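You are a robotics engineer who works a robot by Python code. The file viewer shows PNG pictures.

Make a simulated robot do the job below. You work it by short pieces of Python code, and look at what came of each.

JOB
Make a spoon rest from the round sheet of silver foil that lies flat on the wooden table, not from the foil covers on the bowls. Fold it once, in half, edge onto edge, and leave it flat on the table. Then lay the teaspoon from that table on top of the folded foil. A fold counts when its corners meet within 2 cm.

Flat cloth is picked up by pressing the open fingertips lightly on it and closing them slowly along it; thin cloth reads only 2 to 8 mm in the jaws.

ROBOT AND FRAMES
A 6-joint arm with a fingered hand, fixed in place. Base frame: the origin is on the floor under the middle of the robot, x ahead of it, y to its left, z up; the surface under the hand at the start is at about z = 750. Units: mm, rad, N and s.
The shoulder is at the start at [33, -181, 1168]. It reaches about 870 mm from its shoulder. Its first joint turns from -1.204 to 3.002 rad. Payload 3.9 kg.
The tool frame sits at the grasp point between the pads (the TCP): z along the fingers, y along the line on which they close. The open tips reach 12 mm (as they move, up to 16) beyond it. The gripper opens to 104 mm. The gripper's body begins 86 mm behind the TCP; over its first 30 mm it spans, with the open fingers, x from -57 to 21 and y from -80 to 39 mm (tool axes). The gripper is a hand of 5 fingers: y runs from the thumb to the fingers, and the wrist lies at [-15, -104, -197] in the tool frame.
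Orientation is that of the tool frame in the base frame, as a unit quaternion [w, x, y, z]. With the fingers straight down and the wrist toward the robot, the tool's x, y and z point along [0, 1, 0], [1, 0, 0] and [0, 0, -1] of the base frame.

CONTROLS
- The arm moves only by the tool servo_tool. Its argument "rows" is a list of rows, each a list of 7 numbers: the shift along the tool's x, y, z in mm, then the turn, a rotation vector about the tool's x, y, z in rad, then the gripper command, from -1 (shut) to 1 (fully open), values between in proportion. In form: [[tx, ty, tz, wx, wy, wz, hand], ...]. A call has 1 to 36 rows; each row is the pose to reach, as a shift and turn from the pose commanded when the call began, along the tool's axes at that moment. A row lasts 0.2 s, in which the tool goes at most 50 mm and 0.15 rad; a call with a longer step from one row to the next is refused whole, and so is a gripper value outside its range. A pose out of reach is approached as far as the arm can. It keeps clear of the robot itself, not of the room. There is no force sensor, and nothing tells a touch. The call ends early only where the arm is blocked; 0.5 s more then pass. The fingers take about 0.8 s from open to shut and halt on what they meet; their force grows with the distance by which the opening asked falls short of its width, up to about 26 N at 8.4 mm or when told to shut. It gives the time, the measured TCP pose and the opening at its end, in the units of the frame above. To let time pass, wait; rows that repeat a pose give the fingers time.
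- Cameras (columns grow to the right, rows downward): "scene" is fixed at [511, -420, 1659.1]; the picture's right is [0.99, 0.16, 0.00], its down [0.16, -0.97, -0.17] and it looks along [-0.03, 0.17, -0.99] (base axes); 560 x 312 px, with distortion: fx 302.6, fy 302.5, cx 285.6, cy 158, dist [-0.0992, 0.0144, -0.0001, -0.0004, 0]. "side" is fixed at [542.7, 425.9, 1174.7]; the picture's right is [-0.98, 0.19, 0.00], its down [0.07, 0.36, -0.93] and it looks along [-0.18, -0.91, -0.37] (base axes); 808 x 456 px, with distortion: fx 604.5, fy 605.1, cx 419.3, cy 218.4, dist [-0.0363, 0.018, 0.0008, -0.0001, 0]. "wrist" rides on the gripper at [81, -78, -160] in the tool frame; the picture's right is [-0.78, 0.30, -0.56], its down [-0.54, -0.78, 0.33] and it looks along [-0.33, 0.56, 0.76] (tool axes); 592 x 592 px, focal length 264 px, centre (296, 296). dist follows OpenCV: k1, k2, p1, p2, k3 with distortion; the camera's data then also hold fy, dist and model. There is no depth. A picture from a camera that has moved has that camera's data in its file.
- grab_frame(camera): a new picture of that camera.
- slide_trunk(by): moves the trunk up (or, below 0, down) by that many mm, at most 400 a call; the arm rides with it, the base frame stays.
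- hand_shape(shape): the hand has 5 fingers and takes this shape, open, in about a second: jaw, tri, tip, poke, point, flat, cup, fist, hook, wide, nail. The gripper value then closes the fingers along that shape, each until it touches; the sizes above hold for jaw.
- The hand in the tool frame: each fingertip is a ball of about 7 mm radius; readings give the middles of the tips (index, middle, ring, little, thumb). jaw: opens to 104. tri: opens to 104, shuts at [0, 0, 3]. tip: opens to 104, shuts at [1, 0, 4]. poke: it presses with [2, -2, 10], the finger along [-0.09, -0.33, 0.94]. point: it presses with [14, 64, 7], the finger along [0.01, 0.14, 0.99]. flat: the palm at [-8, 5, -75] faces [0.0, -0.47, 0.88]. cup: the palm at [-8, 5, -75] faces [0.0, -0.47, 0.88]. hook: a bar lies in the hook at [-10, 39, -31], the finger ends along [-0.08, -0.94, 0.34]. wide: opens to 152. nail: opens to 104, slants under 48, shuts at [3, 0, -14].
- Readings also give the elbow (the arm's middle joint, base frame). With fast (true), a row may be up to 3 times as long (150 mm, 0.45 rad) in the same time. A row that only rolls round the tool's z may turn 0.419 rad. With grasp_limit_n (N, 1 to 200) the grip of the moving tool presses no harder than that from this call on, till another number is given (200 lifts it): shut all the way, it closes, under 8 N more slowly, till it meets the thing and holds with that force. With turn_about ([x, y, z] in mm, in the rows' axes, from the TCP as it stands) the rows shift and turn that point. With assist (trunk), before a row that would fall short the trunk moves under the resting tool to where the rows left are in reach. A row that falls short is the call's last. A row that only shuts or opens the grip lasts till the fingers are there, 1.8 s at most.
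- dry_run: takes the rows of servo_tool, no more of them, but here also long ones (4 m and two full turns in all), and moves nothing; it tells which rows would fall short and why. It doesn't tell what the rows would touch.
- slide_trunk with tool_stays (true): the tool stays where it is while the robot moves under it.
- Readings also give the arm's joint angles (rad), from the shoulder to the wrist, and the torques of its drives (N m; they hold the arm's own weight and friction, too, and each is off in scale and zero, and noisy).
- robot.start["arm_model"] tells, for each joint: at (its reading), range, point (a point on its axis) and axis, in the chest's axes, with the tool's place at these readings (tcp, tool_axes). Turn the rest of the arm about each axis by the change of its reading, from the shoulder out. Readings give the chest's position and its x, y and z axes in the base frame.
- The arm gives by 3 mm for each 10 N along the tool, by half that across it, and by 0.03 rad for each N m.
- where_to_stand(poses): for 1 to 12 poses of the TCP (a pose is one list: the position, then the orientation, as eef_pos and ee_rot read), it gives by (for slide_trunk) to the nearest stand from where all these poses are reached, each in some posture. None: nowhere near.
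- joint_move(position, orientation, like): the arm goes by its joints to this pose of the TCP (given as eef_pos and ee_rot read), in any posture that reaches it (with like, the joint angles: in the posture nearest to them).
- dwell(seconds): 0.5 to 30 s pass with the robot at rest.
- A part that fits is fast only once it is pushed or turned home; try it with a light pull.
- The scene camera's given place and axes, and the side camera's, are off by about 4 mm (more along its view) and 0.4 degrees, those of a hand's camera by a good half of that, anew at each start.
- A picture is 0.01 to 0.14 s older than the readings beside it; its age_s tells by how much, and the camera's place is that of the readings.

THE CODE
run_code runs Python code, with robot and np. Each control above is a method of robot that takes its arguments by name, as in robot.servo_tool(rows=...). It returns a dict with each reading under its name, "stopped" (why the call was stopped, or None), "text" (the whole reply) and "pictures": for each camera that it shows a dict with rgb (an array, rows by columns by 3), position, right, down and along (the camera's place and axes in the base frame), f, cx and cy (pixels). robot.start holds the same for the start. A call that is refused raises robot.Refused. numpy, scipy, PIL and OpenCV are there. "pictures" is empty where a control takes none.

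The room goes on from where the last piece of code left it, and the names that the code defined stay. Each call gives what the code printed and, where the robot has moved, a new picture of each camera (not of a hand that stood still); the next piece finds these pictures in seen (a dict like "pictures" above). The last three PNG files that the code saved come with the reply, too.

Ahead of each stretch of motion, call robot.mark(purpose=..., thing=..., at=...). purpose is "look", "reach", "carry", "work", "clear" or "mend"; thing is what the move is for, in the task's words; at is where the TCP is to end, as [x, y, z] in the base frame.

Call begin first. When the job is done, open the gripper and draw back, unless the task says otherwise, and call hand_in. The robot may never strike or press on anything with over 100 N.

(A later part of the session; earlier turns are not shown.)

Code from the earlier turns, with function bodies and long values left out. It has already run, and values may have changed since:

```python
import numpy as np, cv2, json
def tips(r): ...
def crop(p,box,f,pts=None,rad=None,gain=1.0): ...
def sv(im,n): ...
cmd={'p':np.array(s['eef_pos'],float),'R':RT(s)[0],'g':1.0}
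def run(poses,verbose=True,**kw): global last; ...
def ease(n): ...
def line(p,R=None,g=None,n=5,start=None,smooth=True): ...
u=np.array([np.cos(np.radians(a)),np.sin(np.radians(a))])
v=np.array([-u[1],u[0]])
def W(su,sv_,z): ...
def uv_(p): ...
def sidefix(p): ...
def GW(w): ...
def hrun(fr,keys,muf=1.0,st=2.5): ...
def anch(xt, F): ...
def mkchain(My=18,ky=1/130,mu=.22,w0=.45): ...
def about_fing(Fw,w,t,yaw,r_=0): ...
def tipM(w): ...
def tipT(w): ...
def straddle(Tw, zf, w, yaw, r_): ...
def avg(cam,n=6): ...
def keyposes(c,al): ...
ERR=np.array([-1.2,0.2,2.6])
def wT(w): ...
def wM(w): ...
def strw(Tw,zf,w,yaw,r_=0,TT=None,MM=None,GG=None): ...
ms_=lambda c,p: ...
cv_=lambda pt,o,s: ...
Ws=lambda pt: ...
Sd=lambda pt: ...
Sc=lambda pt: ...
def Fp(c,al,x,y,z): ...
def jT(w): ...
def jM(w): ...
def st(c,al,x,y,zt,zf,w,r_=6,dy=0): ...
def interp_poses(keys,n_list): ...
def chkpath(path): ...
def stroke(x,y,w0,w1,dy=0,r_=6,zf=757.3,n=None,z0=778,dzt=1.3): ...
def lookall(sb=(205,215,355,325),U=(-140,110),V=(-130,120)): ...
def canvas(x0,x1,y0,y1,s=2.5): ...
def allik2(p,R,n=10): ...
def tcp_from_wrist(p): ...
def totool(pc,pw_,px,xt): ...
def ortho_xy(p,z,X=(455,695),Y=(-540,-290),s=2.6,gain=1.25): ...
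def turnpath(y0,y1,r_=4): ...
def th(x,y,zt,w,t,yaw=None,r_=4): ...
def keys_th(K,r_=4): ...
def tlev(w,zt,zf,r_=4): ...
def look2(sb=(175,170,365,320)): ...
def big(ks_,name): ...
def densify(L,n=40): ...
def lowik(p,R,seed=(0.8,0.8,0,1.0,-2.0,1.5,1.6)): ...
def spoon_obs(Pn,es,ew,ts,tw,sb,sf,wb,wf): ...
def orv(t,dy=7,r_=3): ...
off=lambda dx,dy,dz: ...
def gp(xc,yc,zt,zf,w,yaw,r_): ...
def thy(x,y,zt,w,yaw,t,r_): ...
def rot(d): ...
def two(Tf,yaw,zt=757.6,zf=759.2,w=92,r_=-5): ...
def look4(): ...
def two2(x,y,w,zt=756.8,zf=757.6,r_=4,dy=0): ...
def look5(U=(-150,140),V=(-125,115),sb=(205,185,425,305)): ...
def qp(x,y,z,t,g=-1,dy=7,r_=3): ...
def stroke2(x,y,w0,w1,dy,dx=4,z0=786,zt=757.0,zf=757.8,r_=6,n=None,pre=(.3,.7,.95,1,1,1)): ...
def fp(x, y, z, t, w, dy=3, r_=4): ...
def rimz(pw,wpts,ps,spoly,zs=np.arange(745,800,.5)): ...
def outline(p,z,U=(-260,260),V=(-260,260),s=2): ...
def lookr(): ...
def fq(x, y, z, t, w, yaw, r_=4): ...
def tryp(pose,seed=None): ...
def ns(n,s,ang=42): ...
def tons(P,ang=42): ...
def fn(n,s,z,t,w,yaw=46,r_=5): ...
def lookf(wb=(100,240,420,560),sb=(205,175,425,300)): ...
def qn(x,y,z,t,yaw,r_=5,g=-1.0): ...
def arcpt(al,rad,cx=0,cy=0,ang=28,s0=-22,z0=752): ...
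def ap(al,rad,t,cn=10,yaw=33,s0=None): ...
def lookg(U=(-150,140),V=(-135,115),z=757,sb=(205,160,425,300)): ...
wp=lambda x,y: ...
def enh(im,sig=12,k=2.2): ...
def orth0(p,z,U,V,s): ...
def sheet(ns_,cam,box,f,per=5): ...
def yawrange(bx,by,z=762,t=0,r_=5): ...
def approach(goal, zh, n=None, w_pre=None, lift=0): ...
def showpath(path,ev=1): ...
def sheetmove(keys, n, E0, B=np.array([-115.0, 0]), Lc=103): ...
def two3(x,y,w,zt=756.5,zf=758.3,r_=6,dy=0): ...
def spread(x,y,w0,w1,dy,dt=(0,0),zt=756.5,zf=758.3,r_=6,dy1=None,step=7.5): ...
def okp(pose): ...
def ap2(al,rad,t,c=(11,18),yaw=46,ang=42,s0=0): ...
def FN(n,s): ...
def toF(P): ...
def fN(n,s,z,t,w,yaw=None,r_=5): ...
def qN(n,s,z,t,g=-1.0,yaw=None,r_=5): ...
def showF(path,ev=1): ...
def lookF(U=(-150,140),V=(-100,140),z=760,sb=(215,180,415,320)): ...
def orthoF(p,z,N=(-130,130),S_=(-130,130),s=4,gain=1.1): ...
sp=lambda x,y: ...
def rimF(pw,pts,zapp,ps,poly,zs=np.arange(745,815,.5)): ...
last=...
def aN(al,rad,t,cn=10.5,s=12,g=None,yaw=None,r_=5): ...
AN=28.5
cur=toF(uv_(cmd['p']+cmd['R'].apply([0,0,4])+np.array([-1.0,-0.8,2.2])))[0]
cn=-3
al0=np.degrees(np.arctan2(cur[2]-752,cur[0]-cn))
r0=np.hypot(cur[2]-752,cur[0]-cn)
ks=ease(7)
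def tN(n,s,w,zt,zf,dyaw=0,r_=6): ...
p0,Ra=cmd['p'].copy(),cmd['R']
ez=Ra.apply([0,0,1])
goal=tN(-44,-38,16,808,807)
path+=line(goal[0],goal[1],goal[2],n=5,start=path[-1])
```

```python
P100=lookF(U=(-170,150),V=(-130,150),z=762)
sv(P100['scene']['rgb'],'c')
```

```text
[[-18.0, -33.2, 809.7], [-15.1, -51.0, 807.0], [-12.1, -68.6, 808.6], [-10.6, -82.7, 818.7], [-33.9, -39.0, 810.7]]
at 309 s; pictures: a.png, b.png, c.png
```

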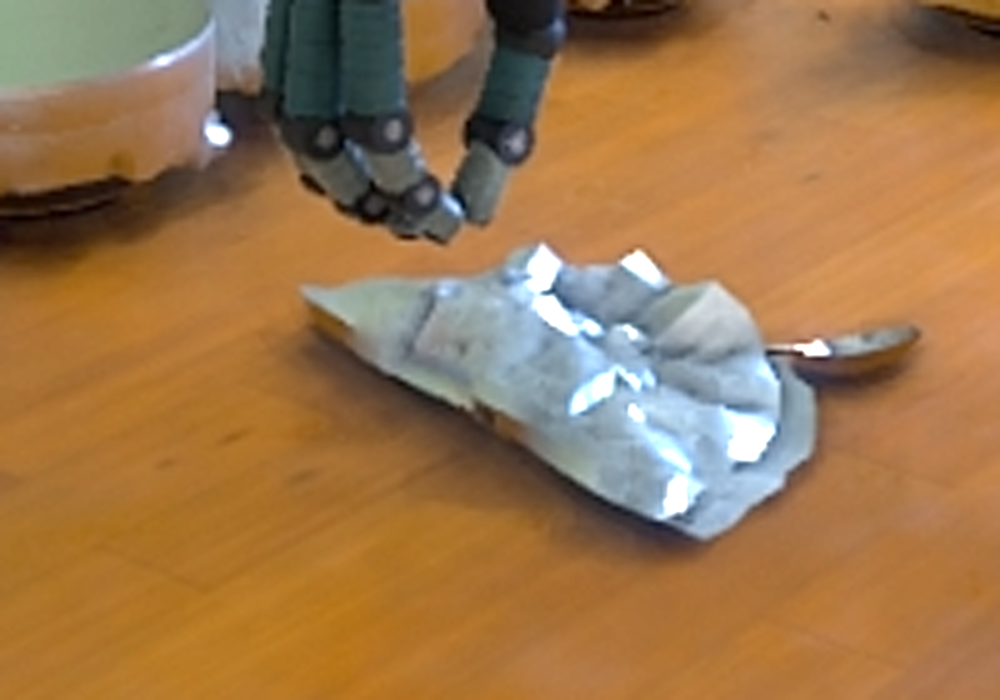

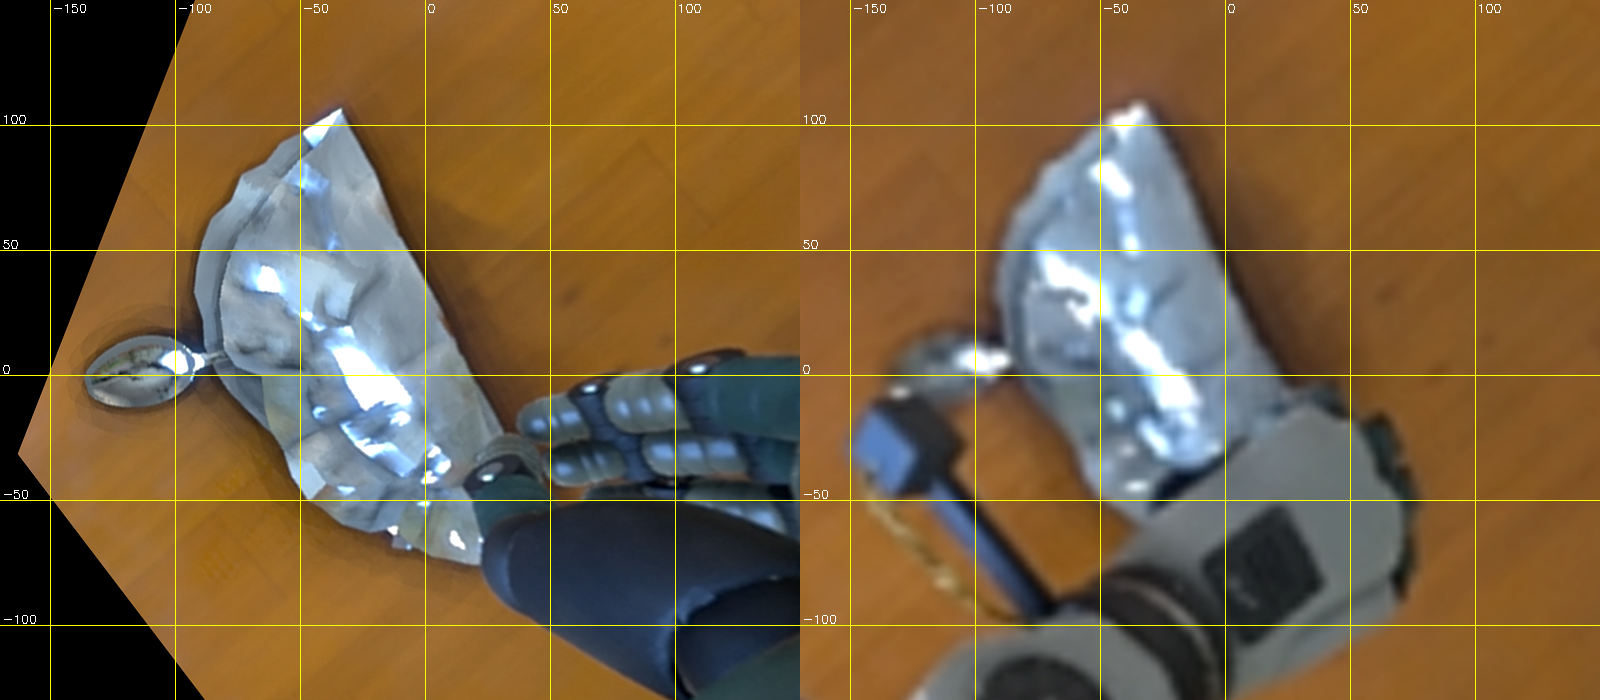

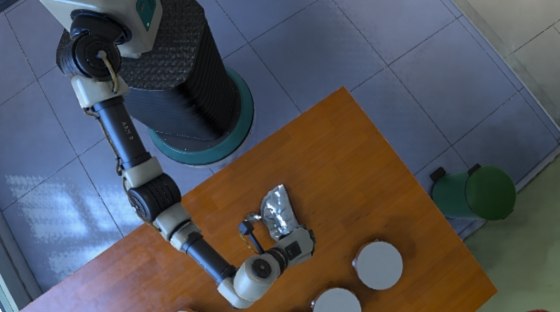

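```python
g0=tN(-38,-38,22,764,761);showF([g0])
def shift(pose,du,dv,dz=0): return (pose[0]+np.r_[u*du+v*dv,dz],pose[1],pose[2])
for ang in (16,25,35,45):
    print(ang,[okp(shift(g0,L*np.cos(np.radians(ang)),L*np.sin(np.radians(ang)))) for L in (0,40,70,85,100)])
print(okp(shift(g0,60,90)),okp(shift(g0,30,125)))
sv(np.hstack([orthoF(P100['wrist'],762,(-160,40),(-130,120),3.5),orthoF(sidefix(P100['side']),758,(-160,40),(-130,120),3.5)]),'a')
```

```text
[-37.0, -39.0, 761.0] [-1.0, -50.0, 758.0] 22
16 [(0.0, np.float64(0.77), 0.57, 120), (0.0, np.float64(0.59), 0.55, 130), (0.0, np.float64(0.38), 0.34, 133), (0.0, np.float64(0.17), 0.14, 133), (4.8, np.float64(0.03), 0.0, 133)]
25 [(0.0, np.float64(0.77), 0.57, 120), (0.0, np.float64(0.64), 0.58, 126), (0.0, np.float64(0.51), 0.48, 134), (0.0, np.float64(0.42), 0.39, 134), (0.0, np.float64(0.3), 0.26, 133)]
35 [(0.0, np.float64(0.77), 0.57, 120), (0.0, np.float64(0.7), 0.58, 121), (0.0, np.float64(0.64), 0.6, 125), (0.0, np.float64(0.59), 0.56, 128), (0.0, np.float64(0.54), 0.51, 132)]
45 [(0.0, np.float64(0.77), 0.57, 120), (0.0, np.float64(0.76), 0.58, 117), (0.0, np.float64(0.74), 0.59, 117), (0.0, np.float64(0.73), 0.59, 117), (0.0, np.float64(0.71), 0.6, 118)]
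(0.0, np.float64(0.87), 0.59, 101) (0.0, np.float64(1.15), 0.58, 75)
at 309 s; pictures: a.png
```

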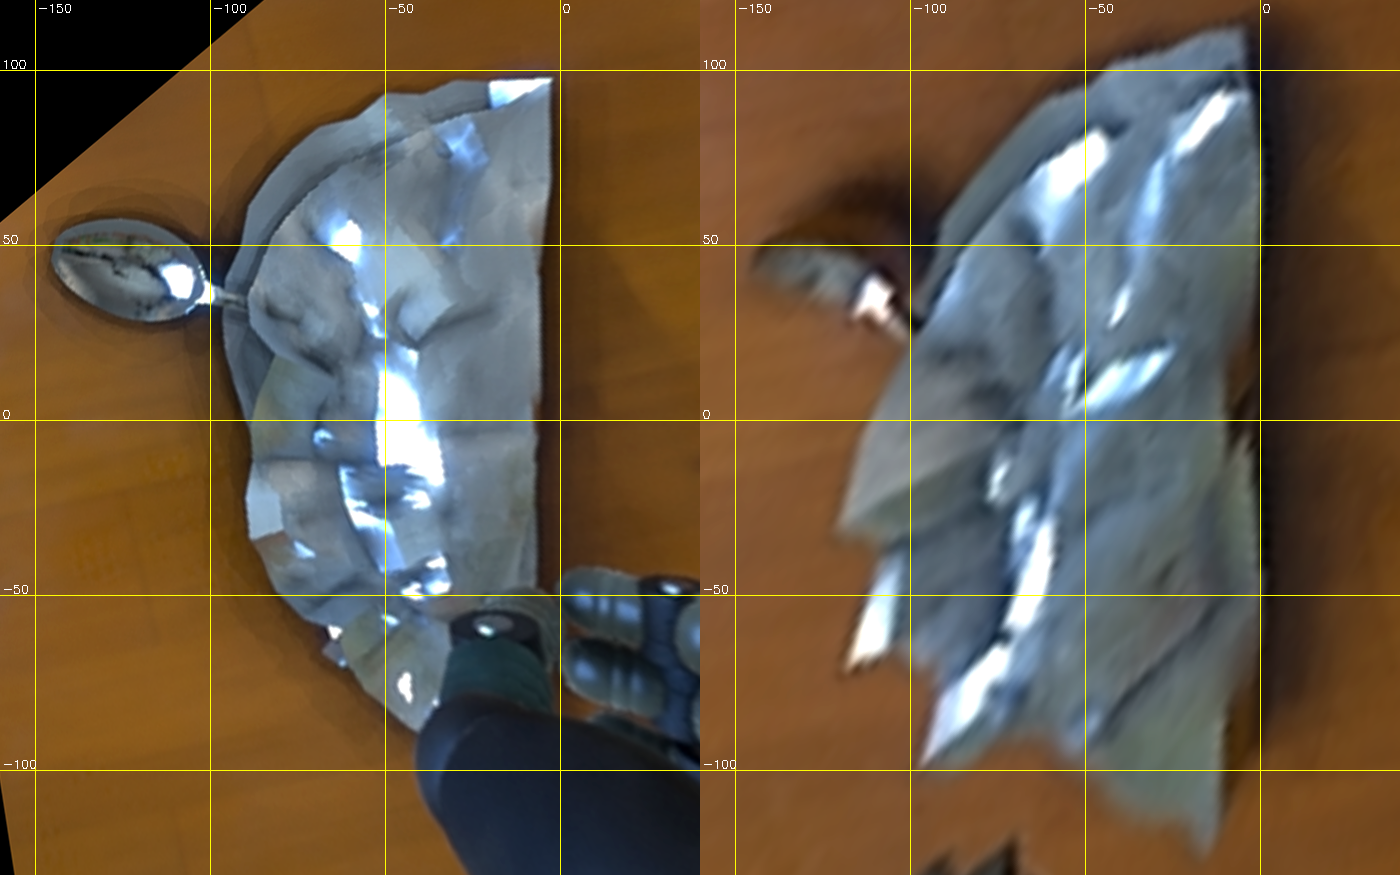

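```python
g0=tN(-38,-36,8,764.5,761);showF([g0])
p0=cmd['p'].copy()
A=line(g0[0]+[0,0,28],g0[1],GW(3),3)
D=[(g0[0]+[0,0,dz],g0[1],g0[2]) for dz in (18,10,4,1,0)]
if chkpath(A+D):
    robot.mark(purpose='reach',thing='folded foil',at=g0[0].tolist())
    run(A,grasp_limit_n=200);run(D,grasp_limit_n=1)
    P101=lookF(U=(-170,150),V=(-130,150),z=762)
```

```text
[-37.0, -37.0, 762.0] [-15.0, -48.0, 758.0] 8
8 step 10 0.048 clear [130.0, 126.0, 121.0, 121.0] every row is in reach
t 309.8 stopped None pos [ 549.5 -477.2  793.2] err [-0.98 -1.44  1.13] roterr(deg) [0.26 0.11 0.2 ] w 4.8
 tips tool [[6.9, 8.0, 3.2], [-10.8, 7.5, 2.5], [-27.8, 9.8, -0.8], [-41.7, 11.0, -12.6], [1.4, -4.1, 1.1]]
 tips world [[552.2, -466.9, 790.2], [561.2, -482.1, 789.0], [572.6, -495.3, 790.3], [582.3, -507.0, 800.4], [545.2, -478.2, 792.5]]
 q [0.862, 0.859, 0.0, 0.843, -1.957, 1.522, 2.103] tau [14.34, 9.07, -0.34, 5.7, 1.49, -0.22, -0.06]
t 311.0 stopped None pos [ 547.9 -477.1  765.1] err [-2.58 -1.34  1.03] roterr(deg) [0.36 0.05 0.19] w 7.2
 tips tool [[6.2, 11.1, 4.6], [-11.2, 11.0, 3.6], [-27.9, 10.5, -0.6], [-43.6, 14.2, -12.3], [-0.5, -11.6, 3.7]]
 tips world [[553.4, -465.6, 760.5], [562.7, -480.4, 759.6], [571.6, -494.9, 761.9], [584.4, -506.8, 771.6], [538.0, -483.6, 762.1]]
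 q [0.827, 0.841, 0.0, 0.812, -1.95, 1.471, 2.063] tau [13.31, 9.4, -0.37, 6.37, 1.63, -0.32, -0.05]
[[-17.5, -30.5, 760.5], [-17.6, -47.9, 759.6], [-17.9, -64.9, 761.9], [-13.5, -81.8, 771.6], [-40.2, -37.3, 762.1]]
at 311 s; pictures: scene, wrist, side, a.png, b.png
```

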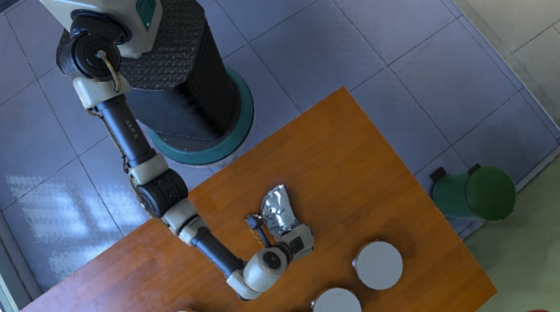

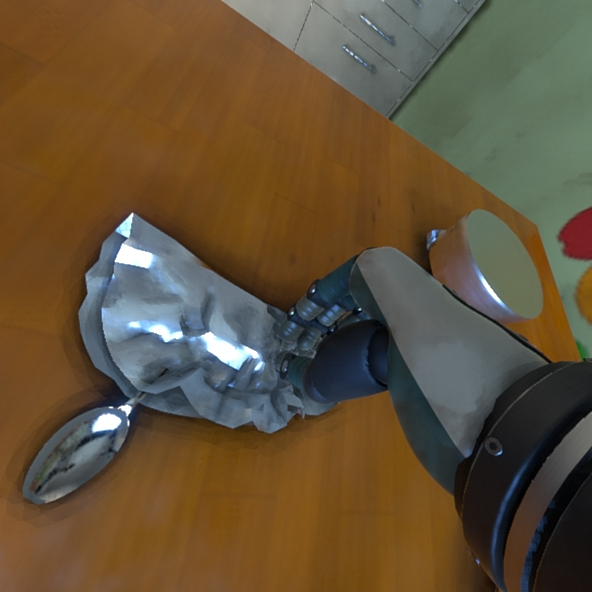

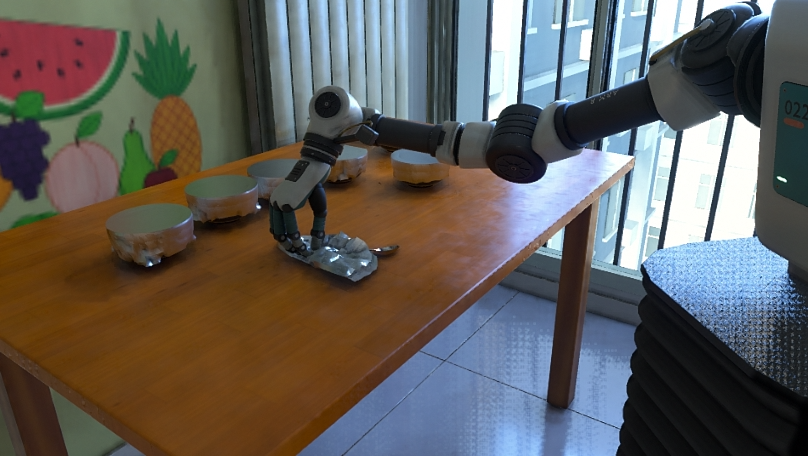

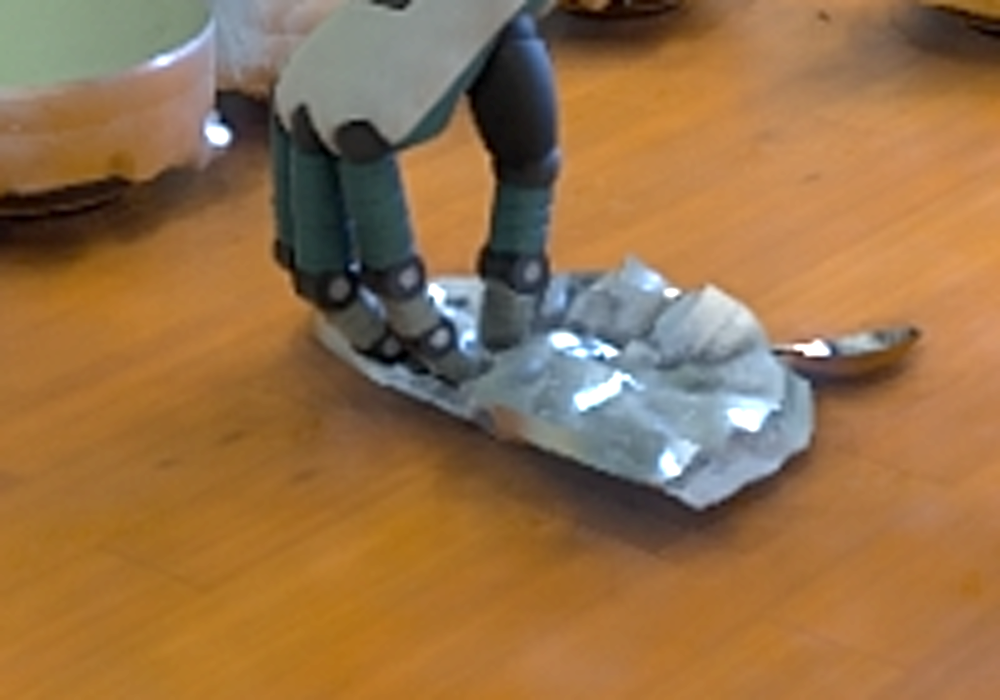

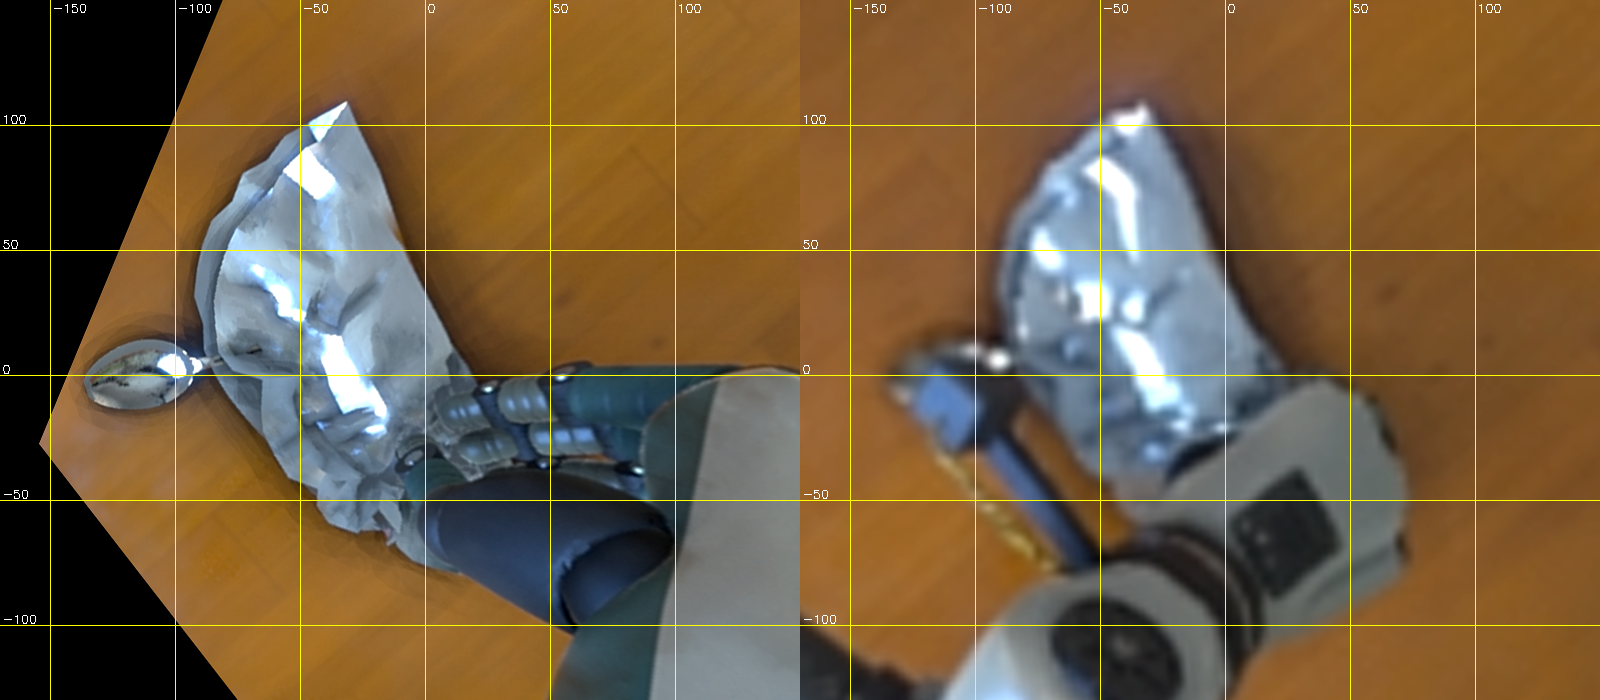

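```python
gl=(cmd['p'].copy(),cmd['R'],cmd['g'])
ang=np.radians(18)
path=[shift(gl,L*np.cos(ang),L*np.sin(ang)) for L in (2,6,11,17,23,29,35,40)]
if chkpath(path):
    robot.mark(purpose='work',thing='folded foil (slide it off the spoon handle)',at=path[-1][0].tolist())
    run(path,grasp_limit_n=1)
    P102=lookF(U=(-170,150),V=(-130,150),z=762,sb=(195,180,415,320))
```

```text
8 step 6 0.0 clear [121.0, 125.0, 129.0, 130.0] every row is in reach
t 313.1 stopped None pos [ 587.3 -461.3  765.6] err [-0.27 -0.52  1.53] roterr(deg) [0.41 0.15 0.19] w 7.2
 tips tool [[6.2, 11.1, 4.6], [-11.2, 11.0, 3.6], [-27.9, 10.5, -0.6], [-43.6, 14.2, -12.3], [-0.5, -11.6, 3.7]]
 tips world [[592.8, -449.8, 761.0], [602.1, -464.6, 760.1], [611.0, -479.1, 762.4], [623.8, -491.0, 772.0], [577.4, -467.8, 762.6]]
 q [0.991, 0.749, 0.0, 0.648, -2.093, 1.461, 2.016] tau [15.83, 7.41, -0.3, 6.59, 1.5, -0.29, -0.12]
[[24.2, -38.3, 761.0], [24.1, -55.7, 760.1], [23.8, -72.8, 762.4], [28.2, -89.7, 772.0], [1.6, -45.1, 762.6]]
at 313 s; pictures: scene, wrist, side, a.png, b.png
```

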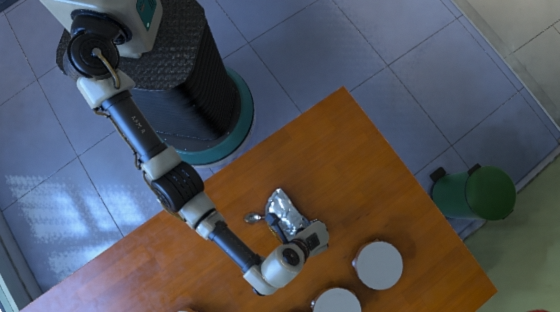

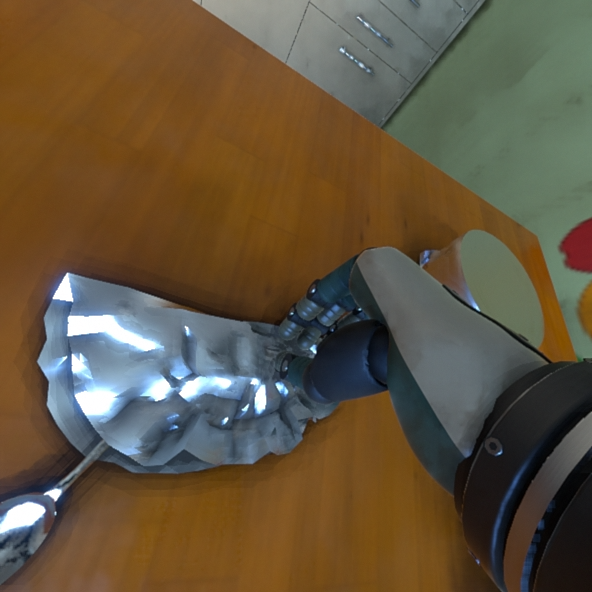

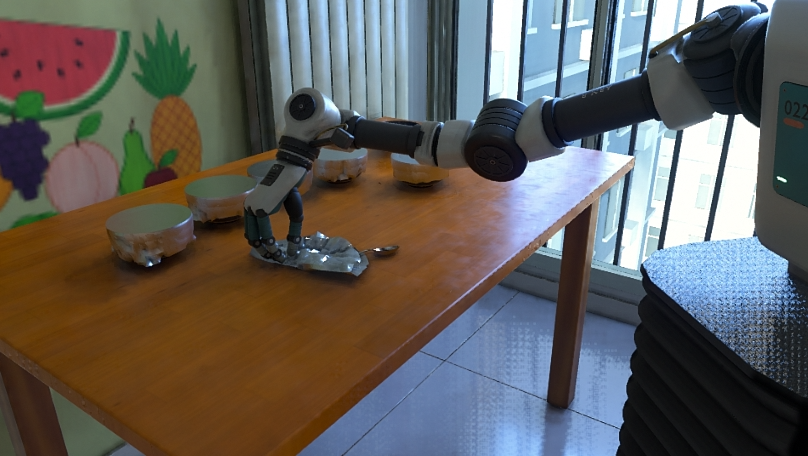

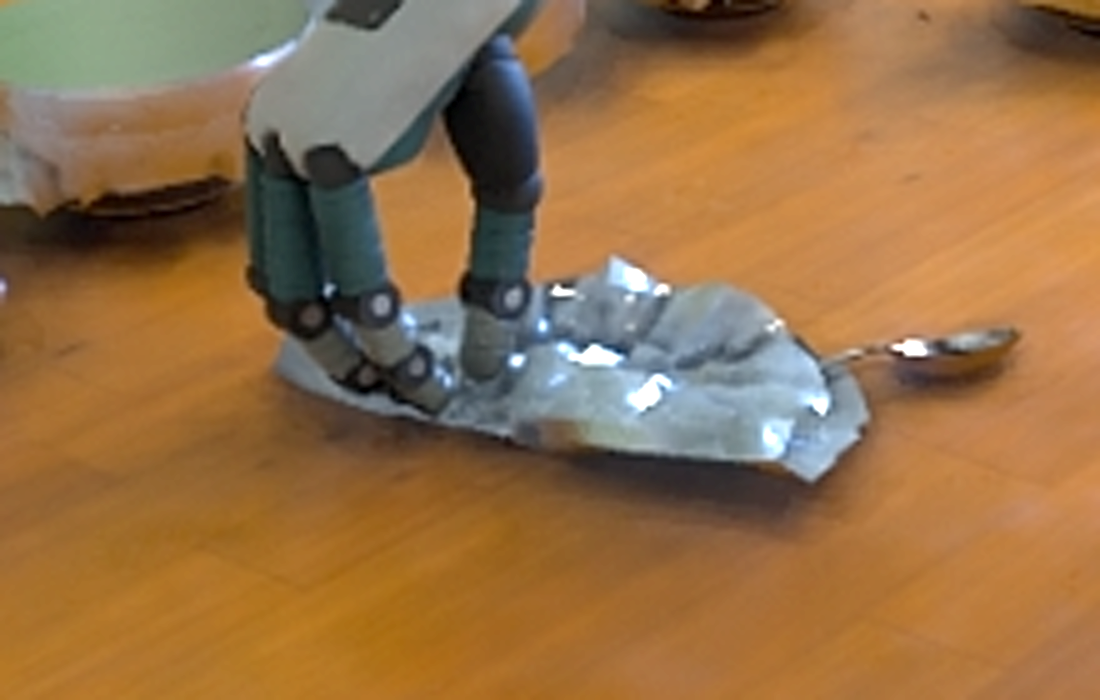

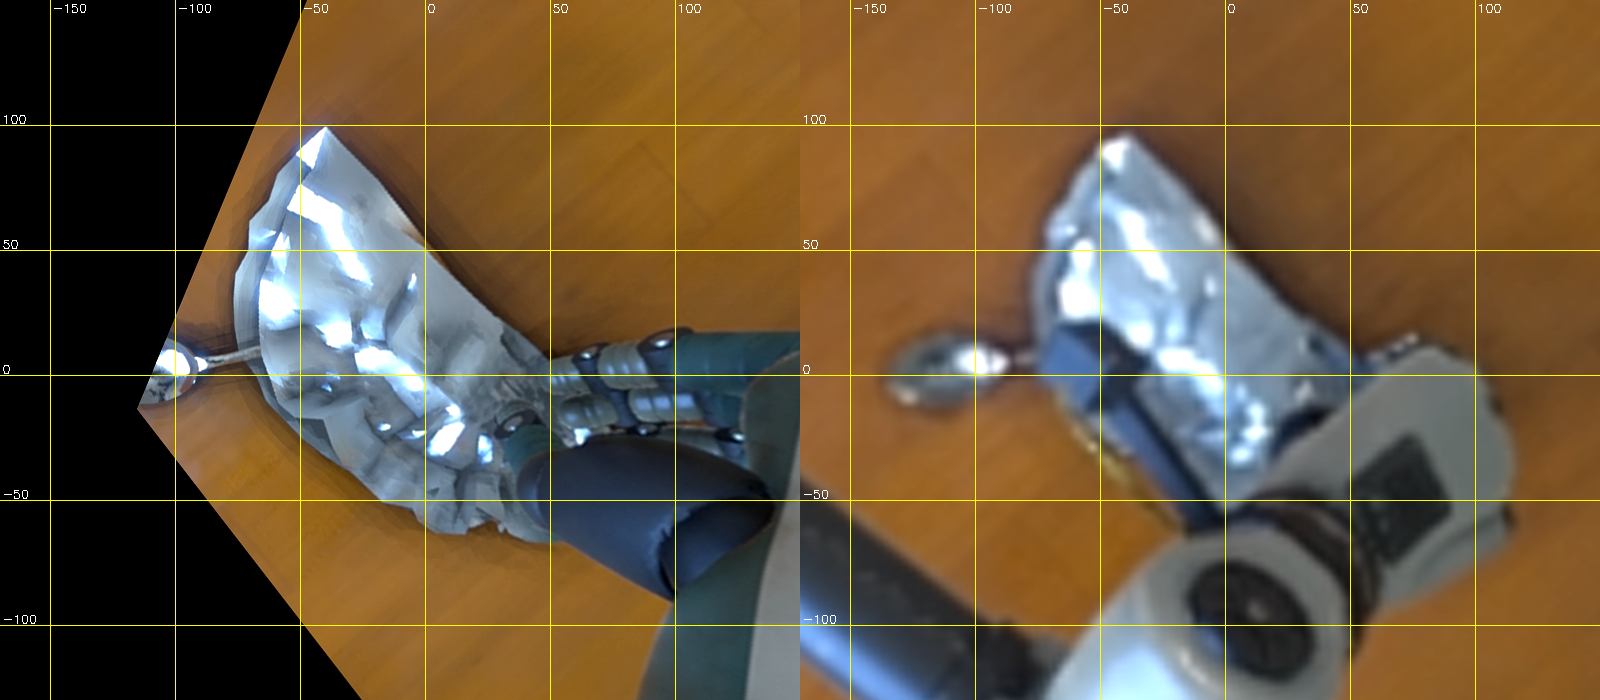

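```python
sv(np.vstack([crop(P101['wrist'],(30,200,370,480),4,gain=1.15),crop(P102['wrist'],(30,240,370,520),4,gain=1.15)]),'a')
print(last['text'])
```

```text
clock: 313.1
eef_pos: [587.3, -461.3, 765.6]
ee_rot: [-0.065, 0.48, 0.875, -0.002]
grip_width: 7.2
shape: wide
fingertips: [[6.2, 11.1, 4.6], [-11.2, 11.0, 3.6], [-27.9, 10.5, -0.6], [-43.6, 14.2, -12.3], [-0.5, -11.6, 3.7]]
joint angles: [0.991, 0.749, 0.0, 0.648, -2.093, 1.461, 2.016]
joint torques: [15.83, 7.41, -0.3, 6.59, 1.5, -0.29, -0.12]
elbow: [251.0, -406.2, 951.8]
joints allow a turn about the tool's z of: [0.698, -0.175]
trunk travel left (down, up): [-205.0, 252.0]
chest position: [18.0, -4.1, 1098.1]
chest axes: [[0.9856, 0.0006, -0.1689], [0.0, 1.0, 0.0039], [0.1689, -0.0038, 0.9856]]
at 313 s; pictures: none, as the robot has not moved
```

```python
im=np.vstack([crop(P101['wrist'],(30,200,370,480),3,gain=1.15),crop(P102['wrist'],(30,240,370,520),3,gain=1.15)]);print(im.shape)
sv(im,'d')
```

```text
(1680, 1020, 3)
at 313 s; pictures: d.png
```

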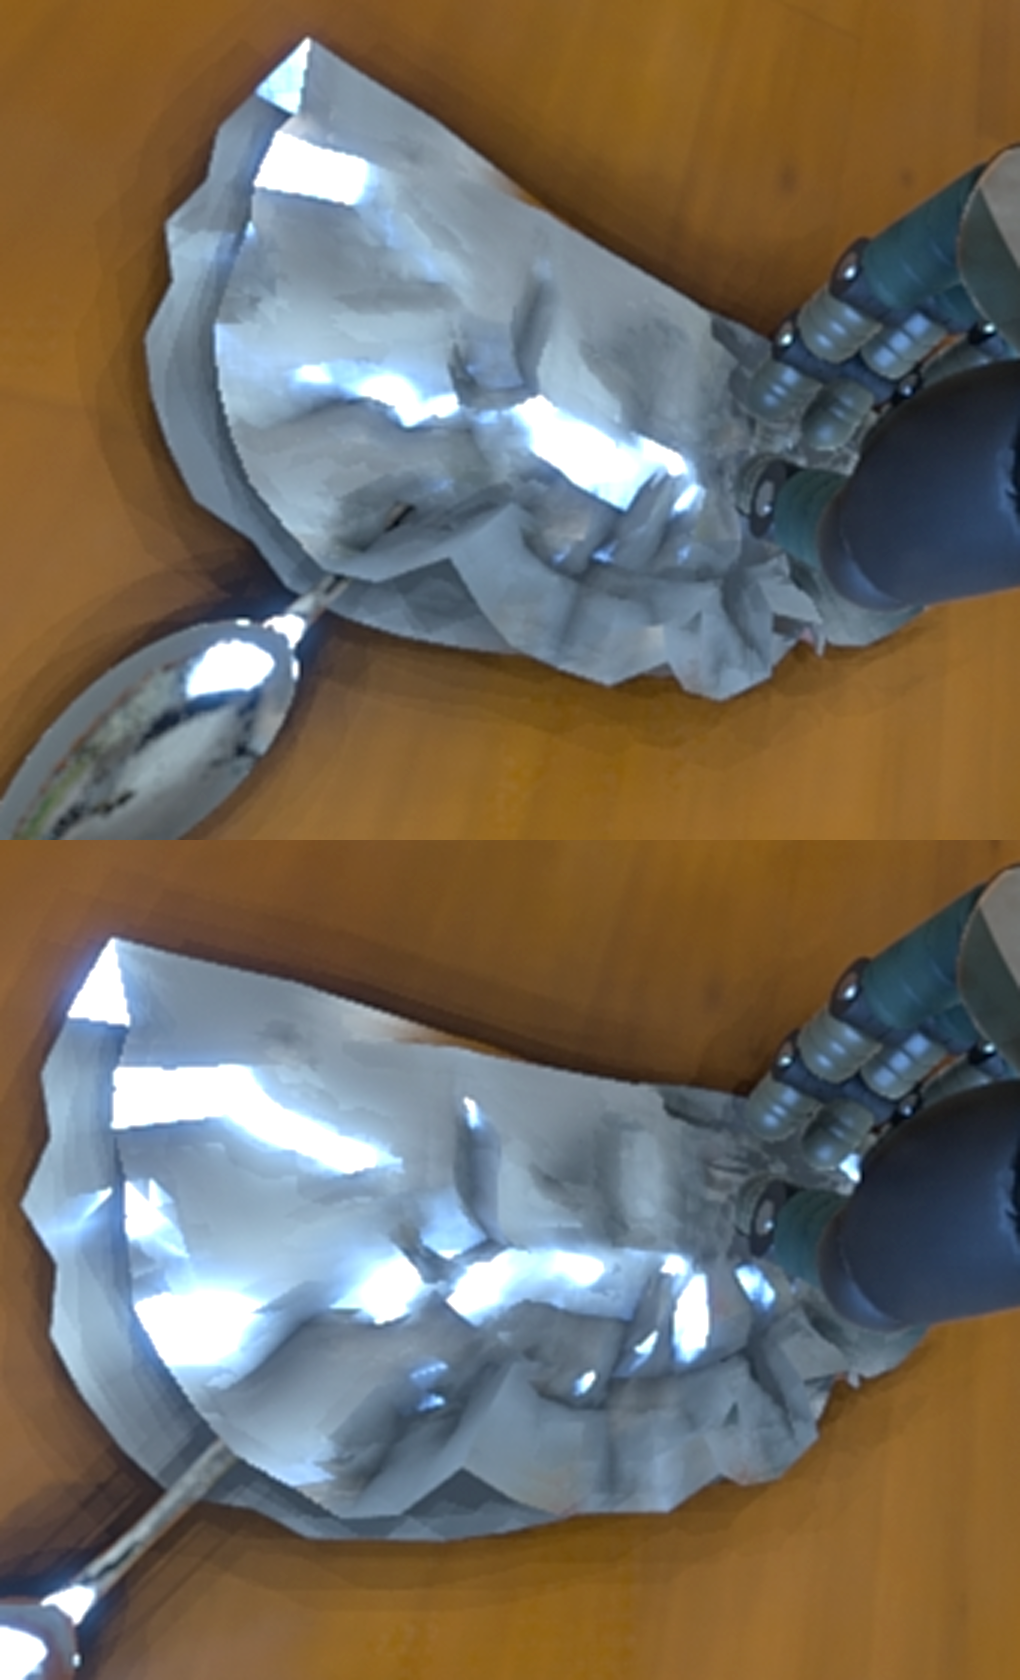

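```python
def tM(x,y,w,zt,zf,dy,r_=6):
    p,R,g=two3(x,y,w,zt,zf,r_,dy);m=p+ERR+R.apply(wM(w));return (p+np.r_[(W(x,y,0)-m)[:2],0],R,g)
m0=uv_(cmd['p']+ERR+cmd['R'].apply(wM(8)))[0];print(m0,uv_(tips(last)))
x0,y0=m0[:2]
S=[tM(x0,y0,8,764,759.8,28.5)]+[tM(x0,y0,w,zt,759.8,28.5) for w,zt in ((14,763.5),(20,763),(26,762.5),(32,762),(38,761))]+[tM(x0,y0,38,760,759.8,28.5)]
ang=np.radians(20)
Dg=[tM(x0+L*np.cos(ang),y0+L*np.sin(ang),38,760,759.8,28.5-L/3) for L in (2,6,11,16,21,25)]
showpath(S+Dg,2)
if chkpath(S+Dg):
    robot.mark(purpose='work',thing='folded foil (smooth it and slide it off the spoon handle)',at=Dg[-1][0].tolist())
    run(S+Dg,grasp_limit_n=2)
    P103=lookF(U=(-170,150),V=(-130,150),z=762,sb=(195,180,415,320))
```

```text
[ 61.78 -14.66 761.  ] [[ 54.51  -0.12 761.  ]
 [ 62.73 -15.46 760.05]
 [ 70.63 -30.59 762.38]
 [ 82.56 -43.34 771.99]
 [ 37.9  -16.93 762.64]]
[38.0, -16.0, 761.0] [63.0, -15.0, 757.0] 8
[27.0, -21.0, 760.0] [63.0, -15.0, 757.0] 20
[17.0, -27.0, 759.0] [63.0, -15.0, 757.0] 32
[12.0, -30.0, 757.0] [63.0, -15.0, 757.0] 38
[17.0, -26.0, 757.0] [69.0, -13.0, 757.0] 38
[25.0, -20.0, 757.0] [78.0, -9.0, 757.0] 38
[33.0, -14.0, 757.0] [86.0, -6.0, 757.0] 38
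13 step 5 0.039 clear [134.0, 123.0, 117.0, 114.0, 112.0, 112.0] every row is in reach
t 316.2 stopped None pos [ 595.8 -456.6  763. ] err [-1.08 -1.74  1.75] roterr(deg) [ 0.14 -0.05  0.  ] w 35.6
 tips tool [[5.7, 26.3, 4.0], [-10.9, 26.8, 3.8], [-28.0, 27.4, 1.1], [-43.5, 28.4, -12.3], [0.1, -27.7, 3.9]]
 tips world [[617.4, -440.2, 760.6], [624.7, -455.1, 759.0], [632.3, -470.6, 759.9], [639.7, -485.8, 771.6], [570.5, -467.4, 758.1]]
 q [0.859, 0.771, 0.0, 0.789, -1.963, 1.311, 2.176] tau [13.28, 7.19, -0.35, 5.58, 1.17, -0.19, -0.06]
[[50.1, -43.4, 760.6], [48.2, -59.8, 759.0], [46.3, -77.0, 759.9], [44.4, -93.8, 771.6], [-4.1, -41.1, 758.1]]
at 316 s; pictures: scene, wrist, side, a.png, b.png
```

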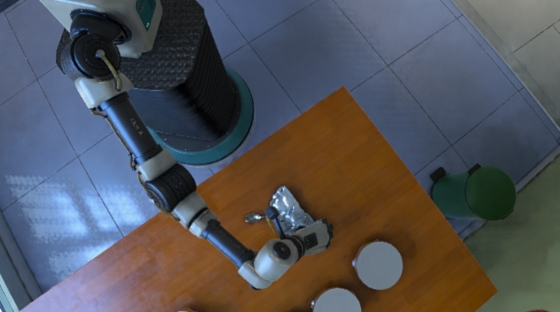

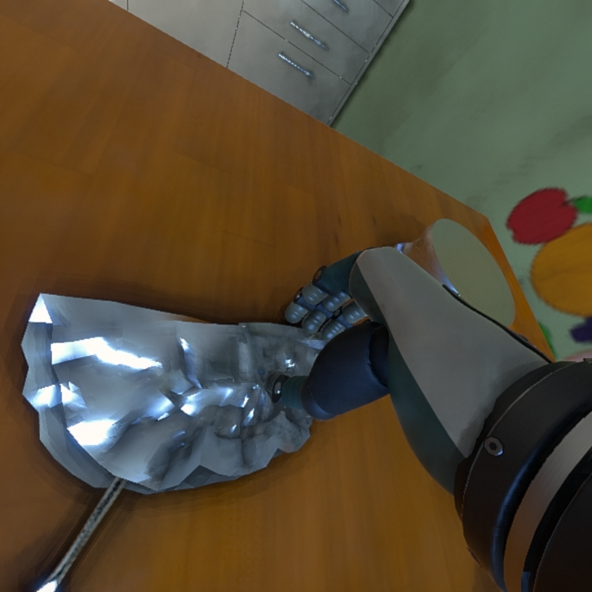

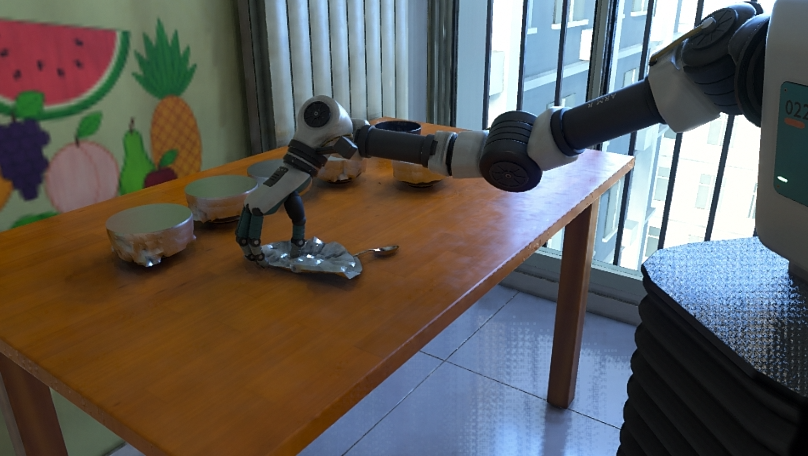

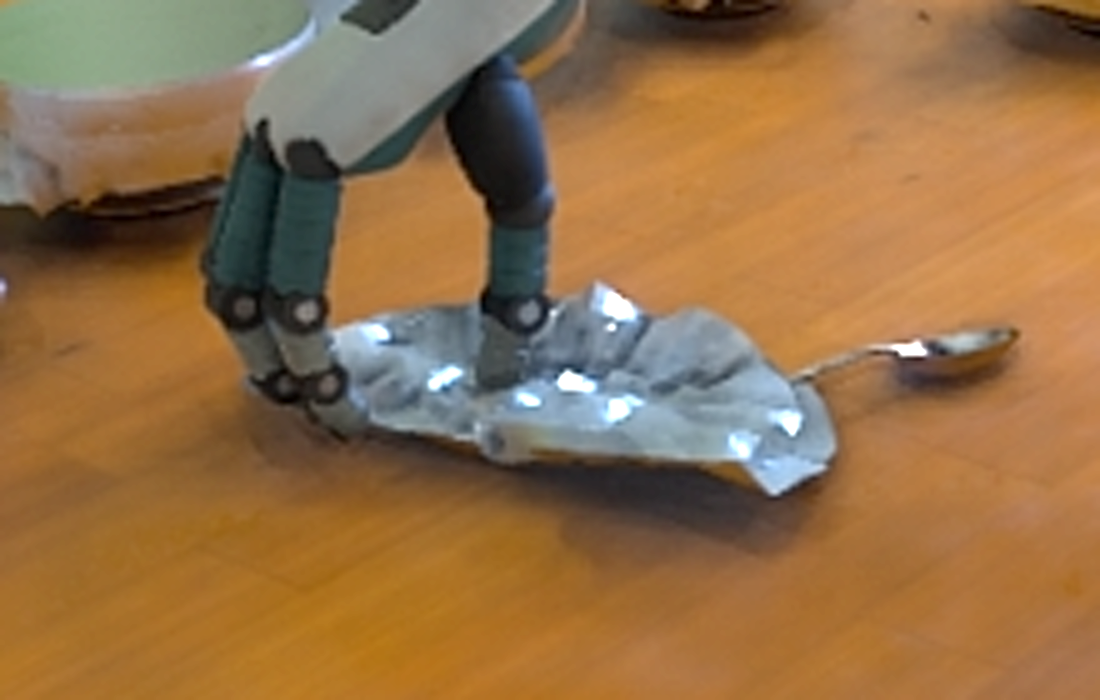

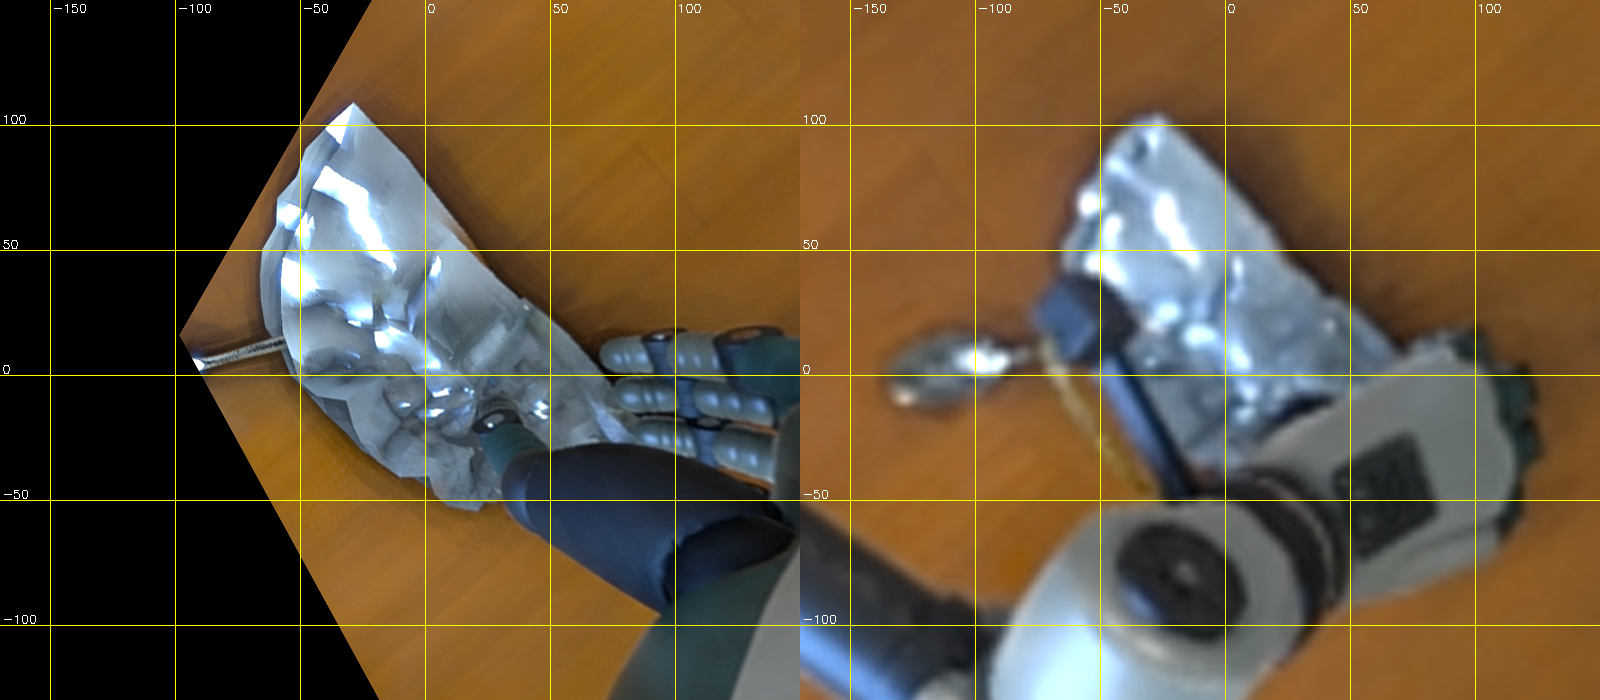

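```python
m0=uv_(cmd['p']+ERR+cmd['R'].apply(wM(38)))[0];x0,y0=m0[:2];dy0=28.5-25/3
ang=np.radians(30)
Dg=[tM(x0+L*np.cos(ang),y0+L*np.sin(ang),38,759.7,759,dy0-L/6) for L in (2,6,11,16,21,26,30)]
showpath(Dg,2)
if chkpath(Dg):
    robot.mark(purpose='work',thing='folded foil (slide it off the spoon handle)',at=Dg[-1][0].tolist())
    run(Dg,grasp_limit_n=2)
    P104=lookF(U=(-150,170),V=(-110,170),z=762,sb=(195,180,415,320))
```

```text
[35.0, -13.0, 757.0] [88.0, -5.0, 756.0] 38
[43.0, -7.0, 757.0] [96.0, -1.0, 756.0] 38
[51.0, -0.0, 757.0] [105.0, 4.0, 756.0] 38
[59.0, 6.0, 757.0] [112.0, 9.0, 756.0] 38
7 step 5 0.015 clear [112.0, 111.0, 110.0, 110.0] every row is in reach
t 318.0 stopped None pos [ 619.7 -435.9  763.1] err [-2.11 -0.29  2.4 ] roterr(deg) [0.39 0.2  0.17] w 37.4
 tips tool [[5.7, 26.3, 4.0], [-10.8, 25.0, 3.5], [-28.0, 27.4, 1.1], [-43.5, 28.4, -12.3], [-0.3, -25.9, 4.1]]
 tips world [[642.6, -421.4, 760.4], [646.8, -437.3, 759.0], [654.8, -452.9, 759.5], [661.1, -468.6, 771.1], [595.3, -444.3, 758.4]]
 q [0.892, 0.717, 0.0, 0.803, -2.059, 1.269, 2.299] tau [14.07, 7.39, -0.29, 6.61, 1.4, -0.42, -0.04]
[[81.4, -41.1, 760.4], [76.4, -56.8, 759.0], [74.8, -74.2, 759.5], [71.7, -90.9, 771.1], [29.3, -35.0, 758.4]]
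at 318 s; pictures: scene, wrist, side, a.png, b.png
```

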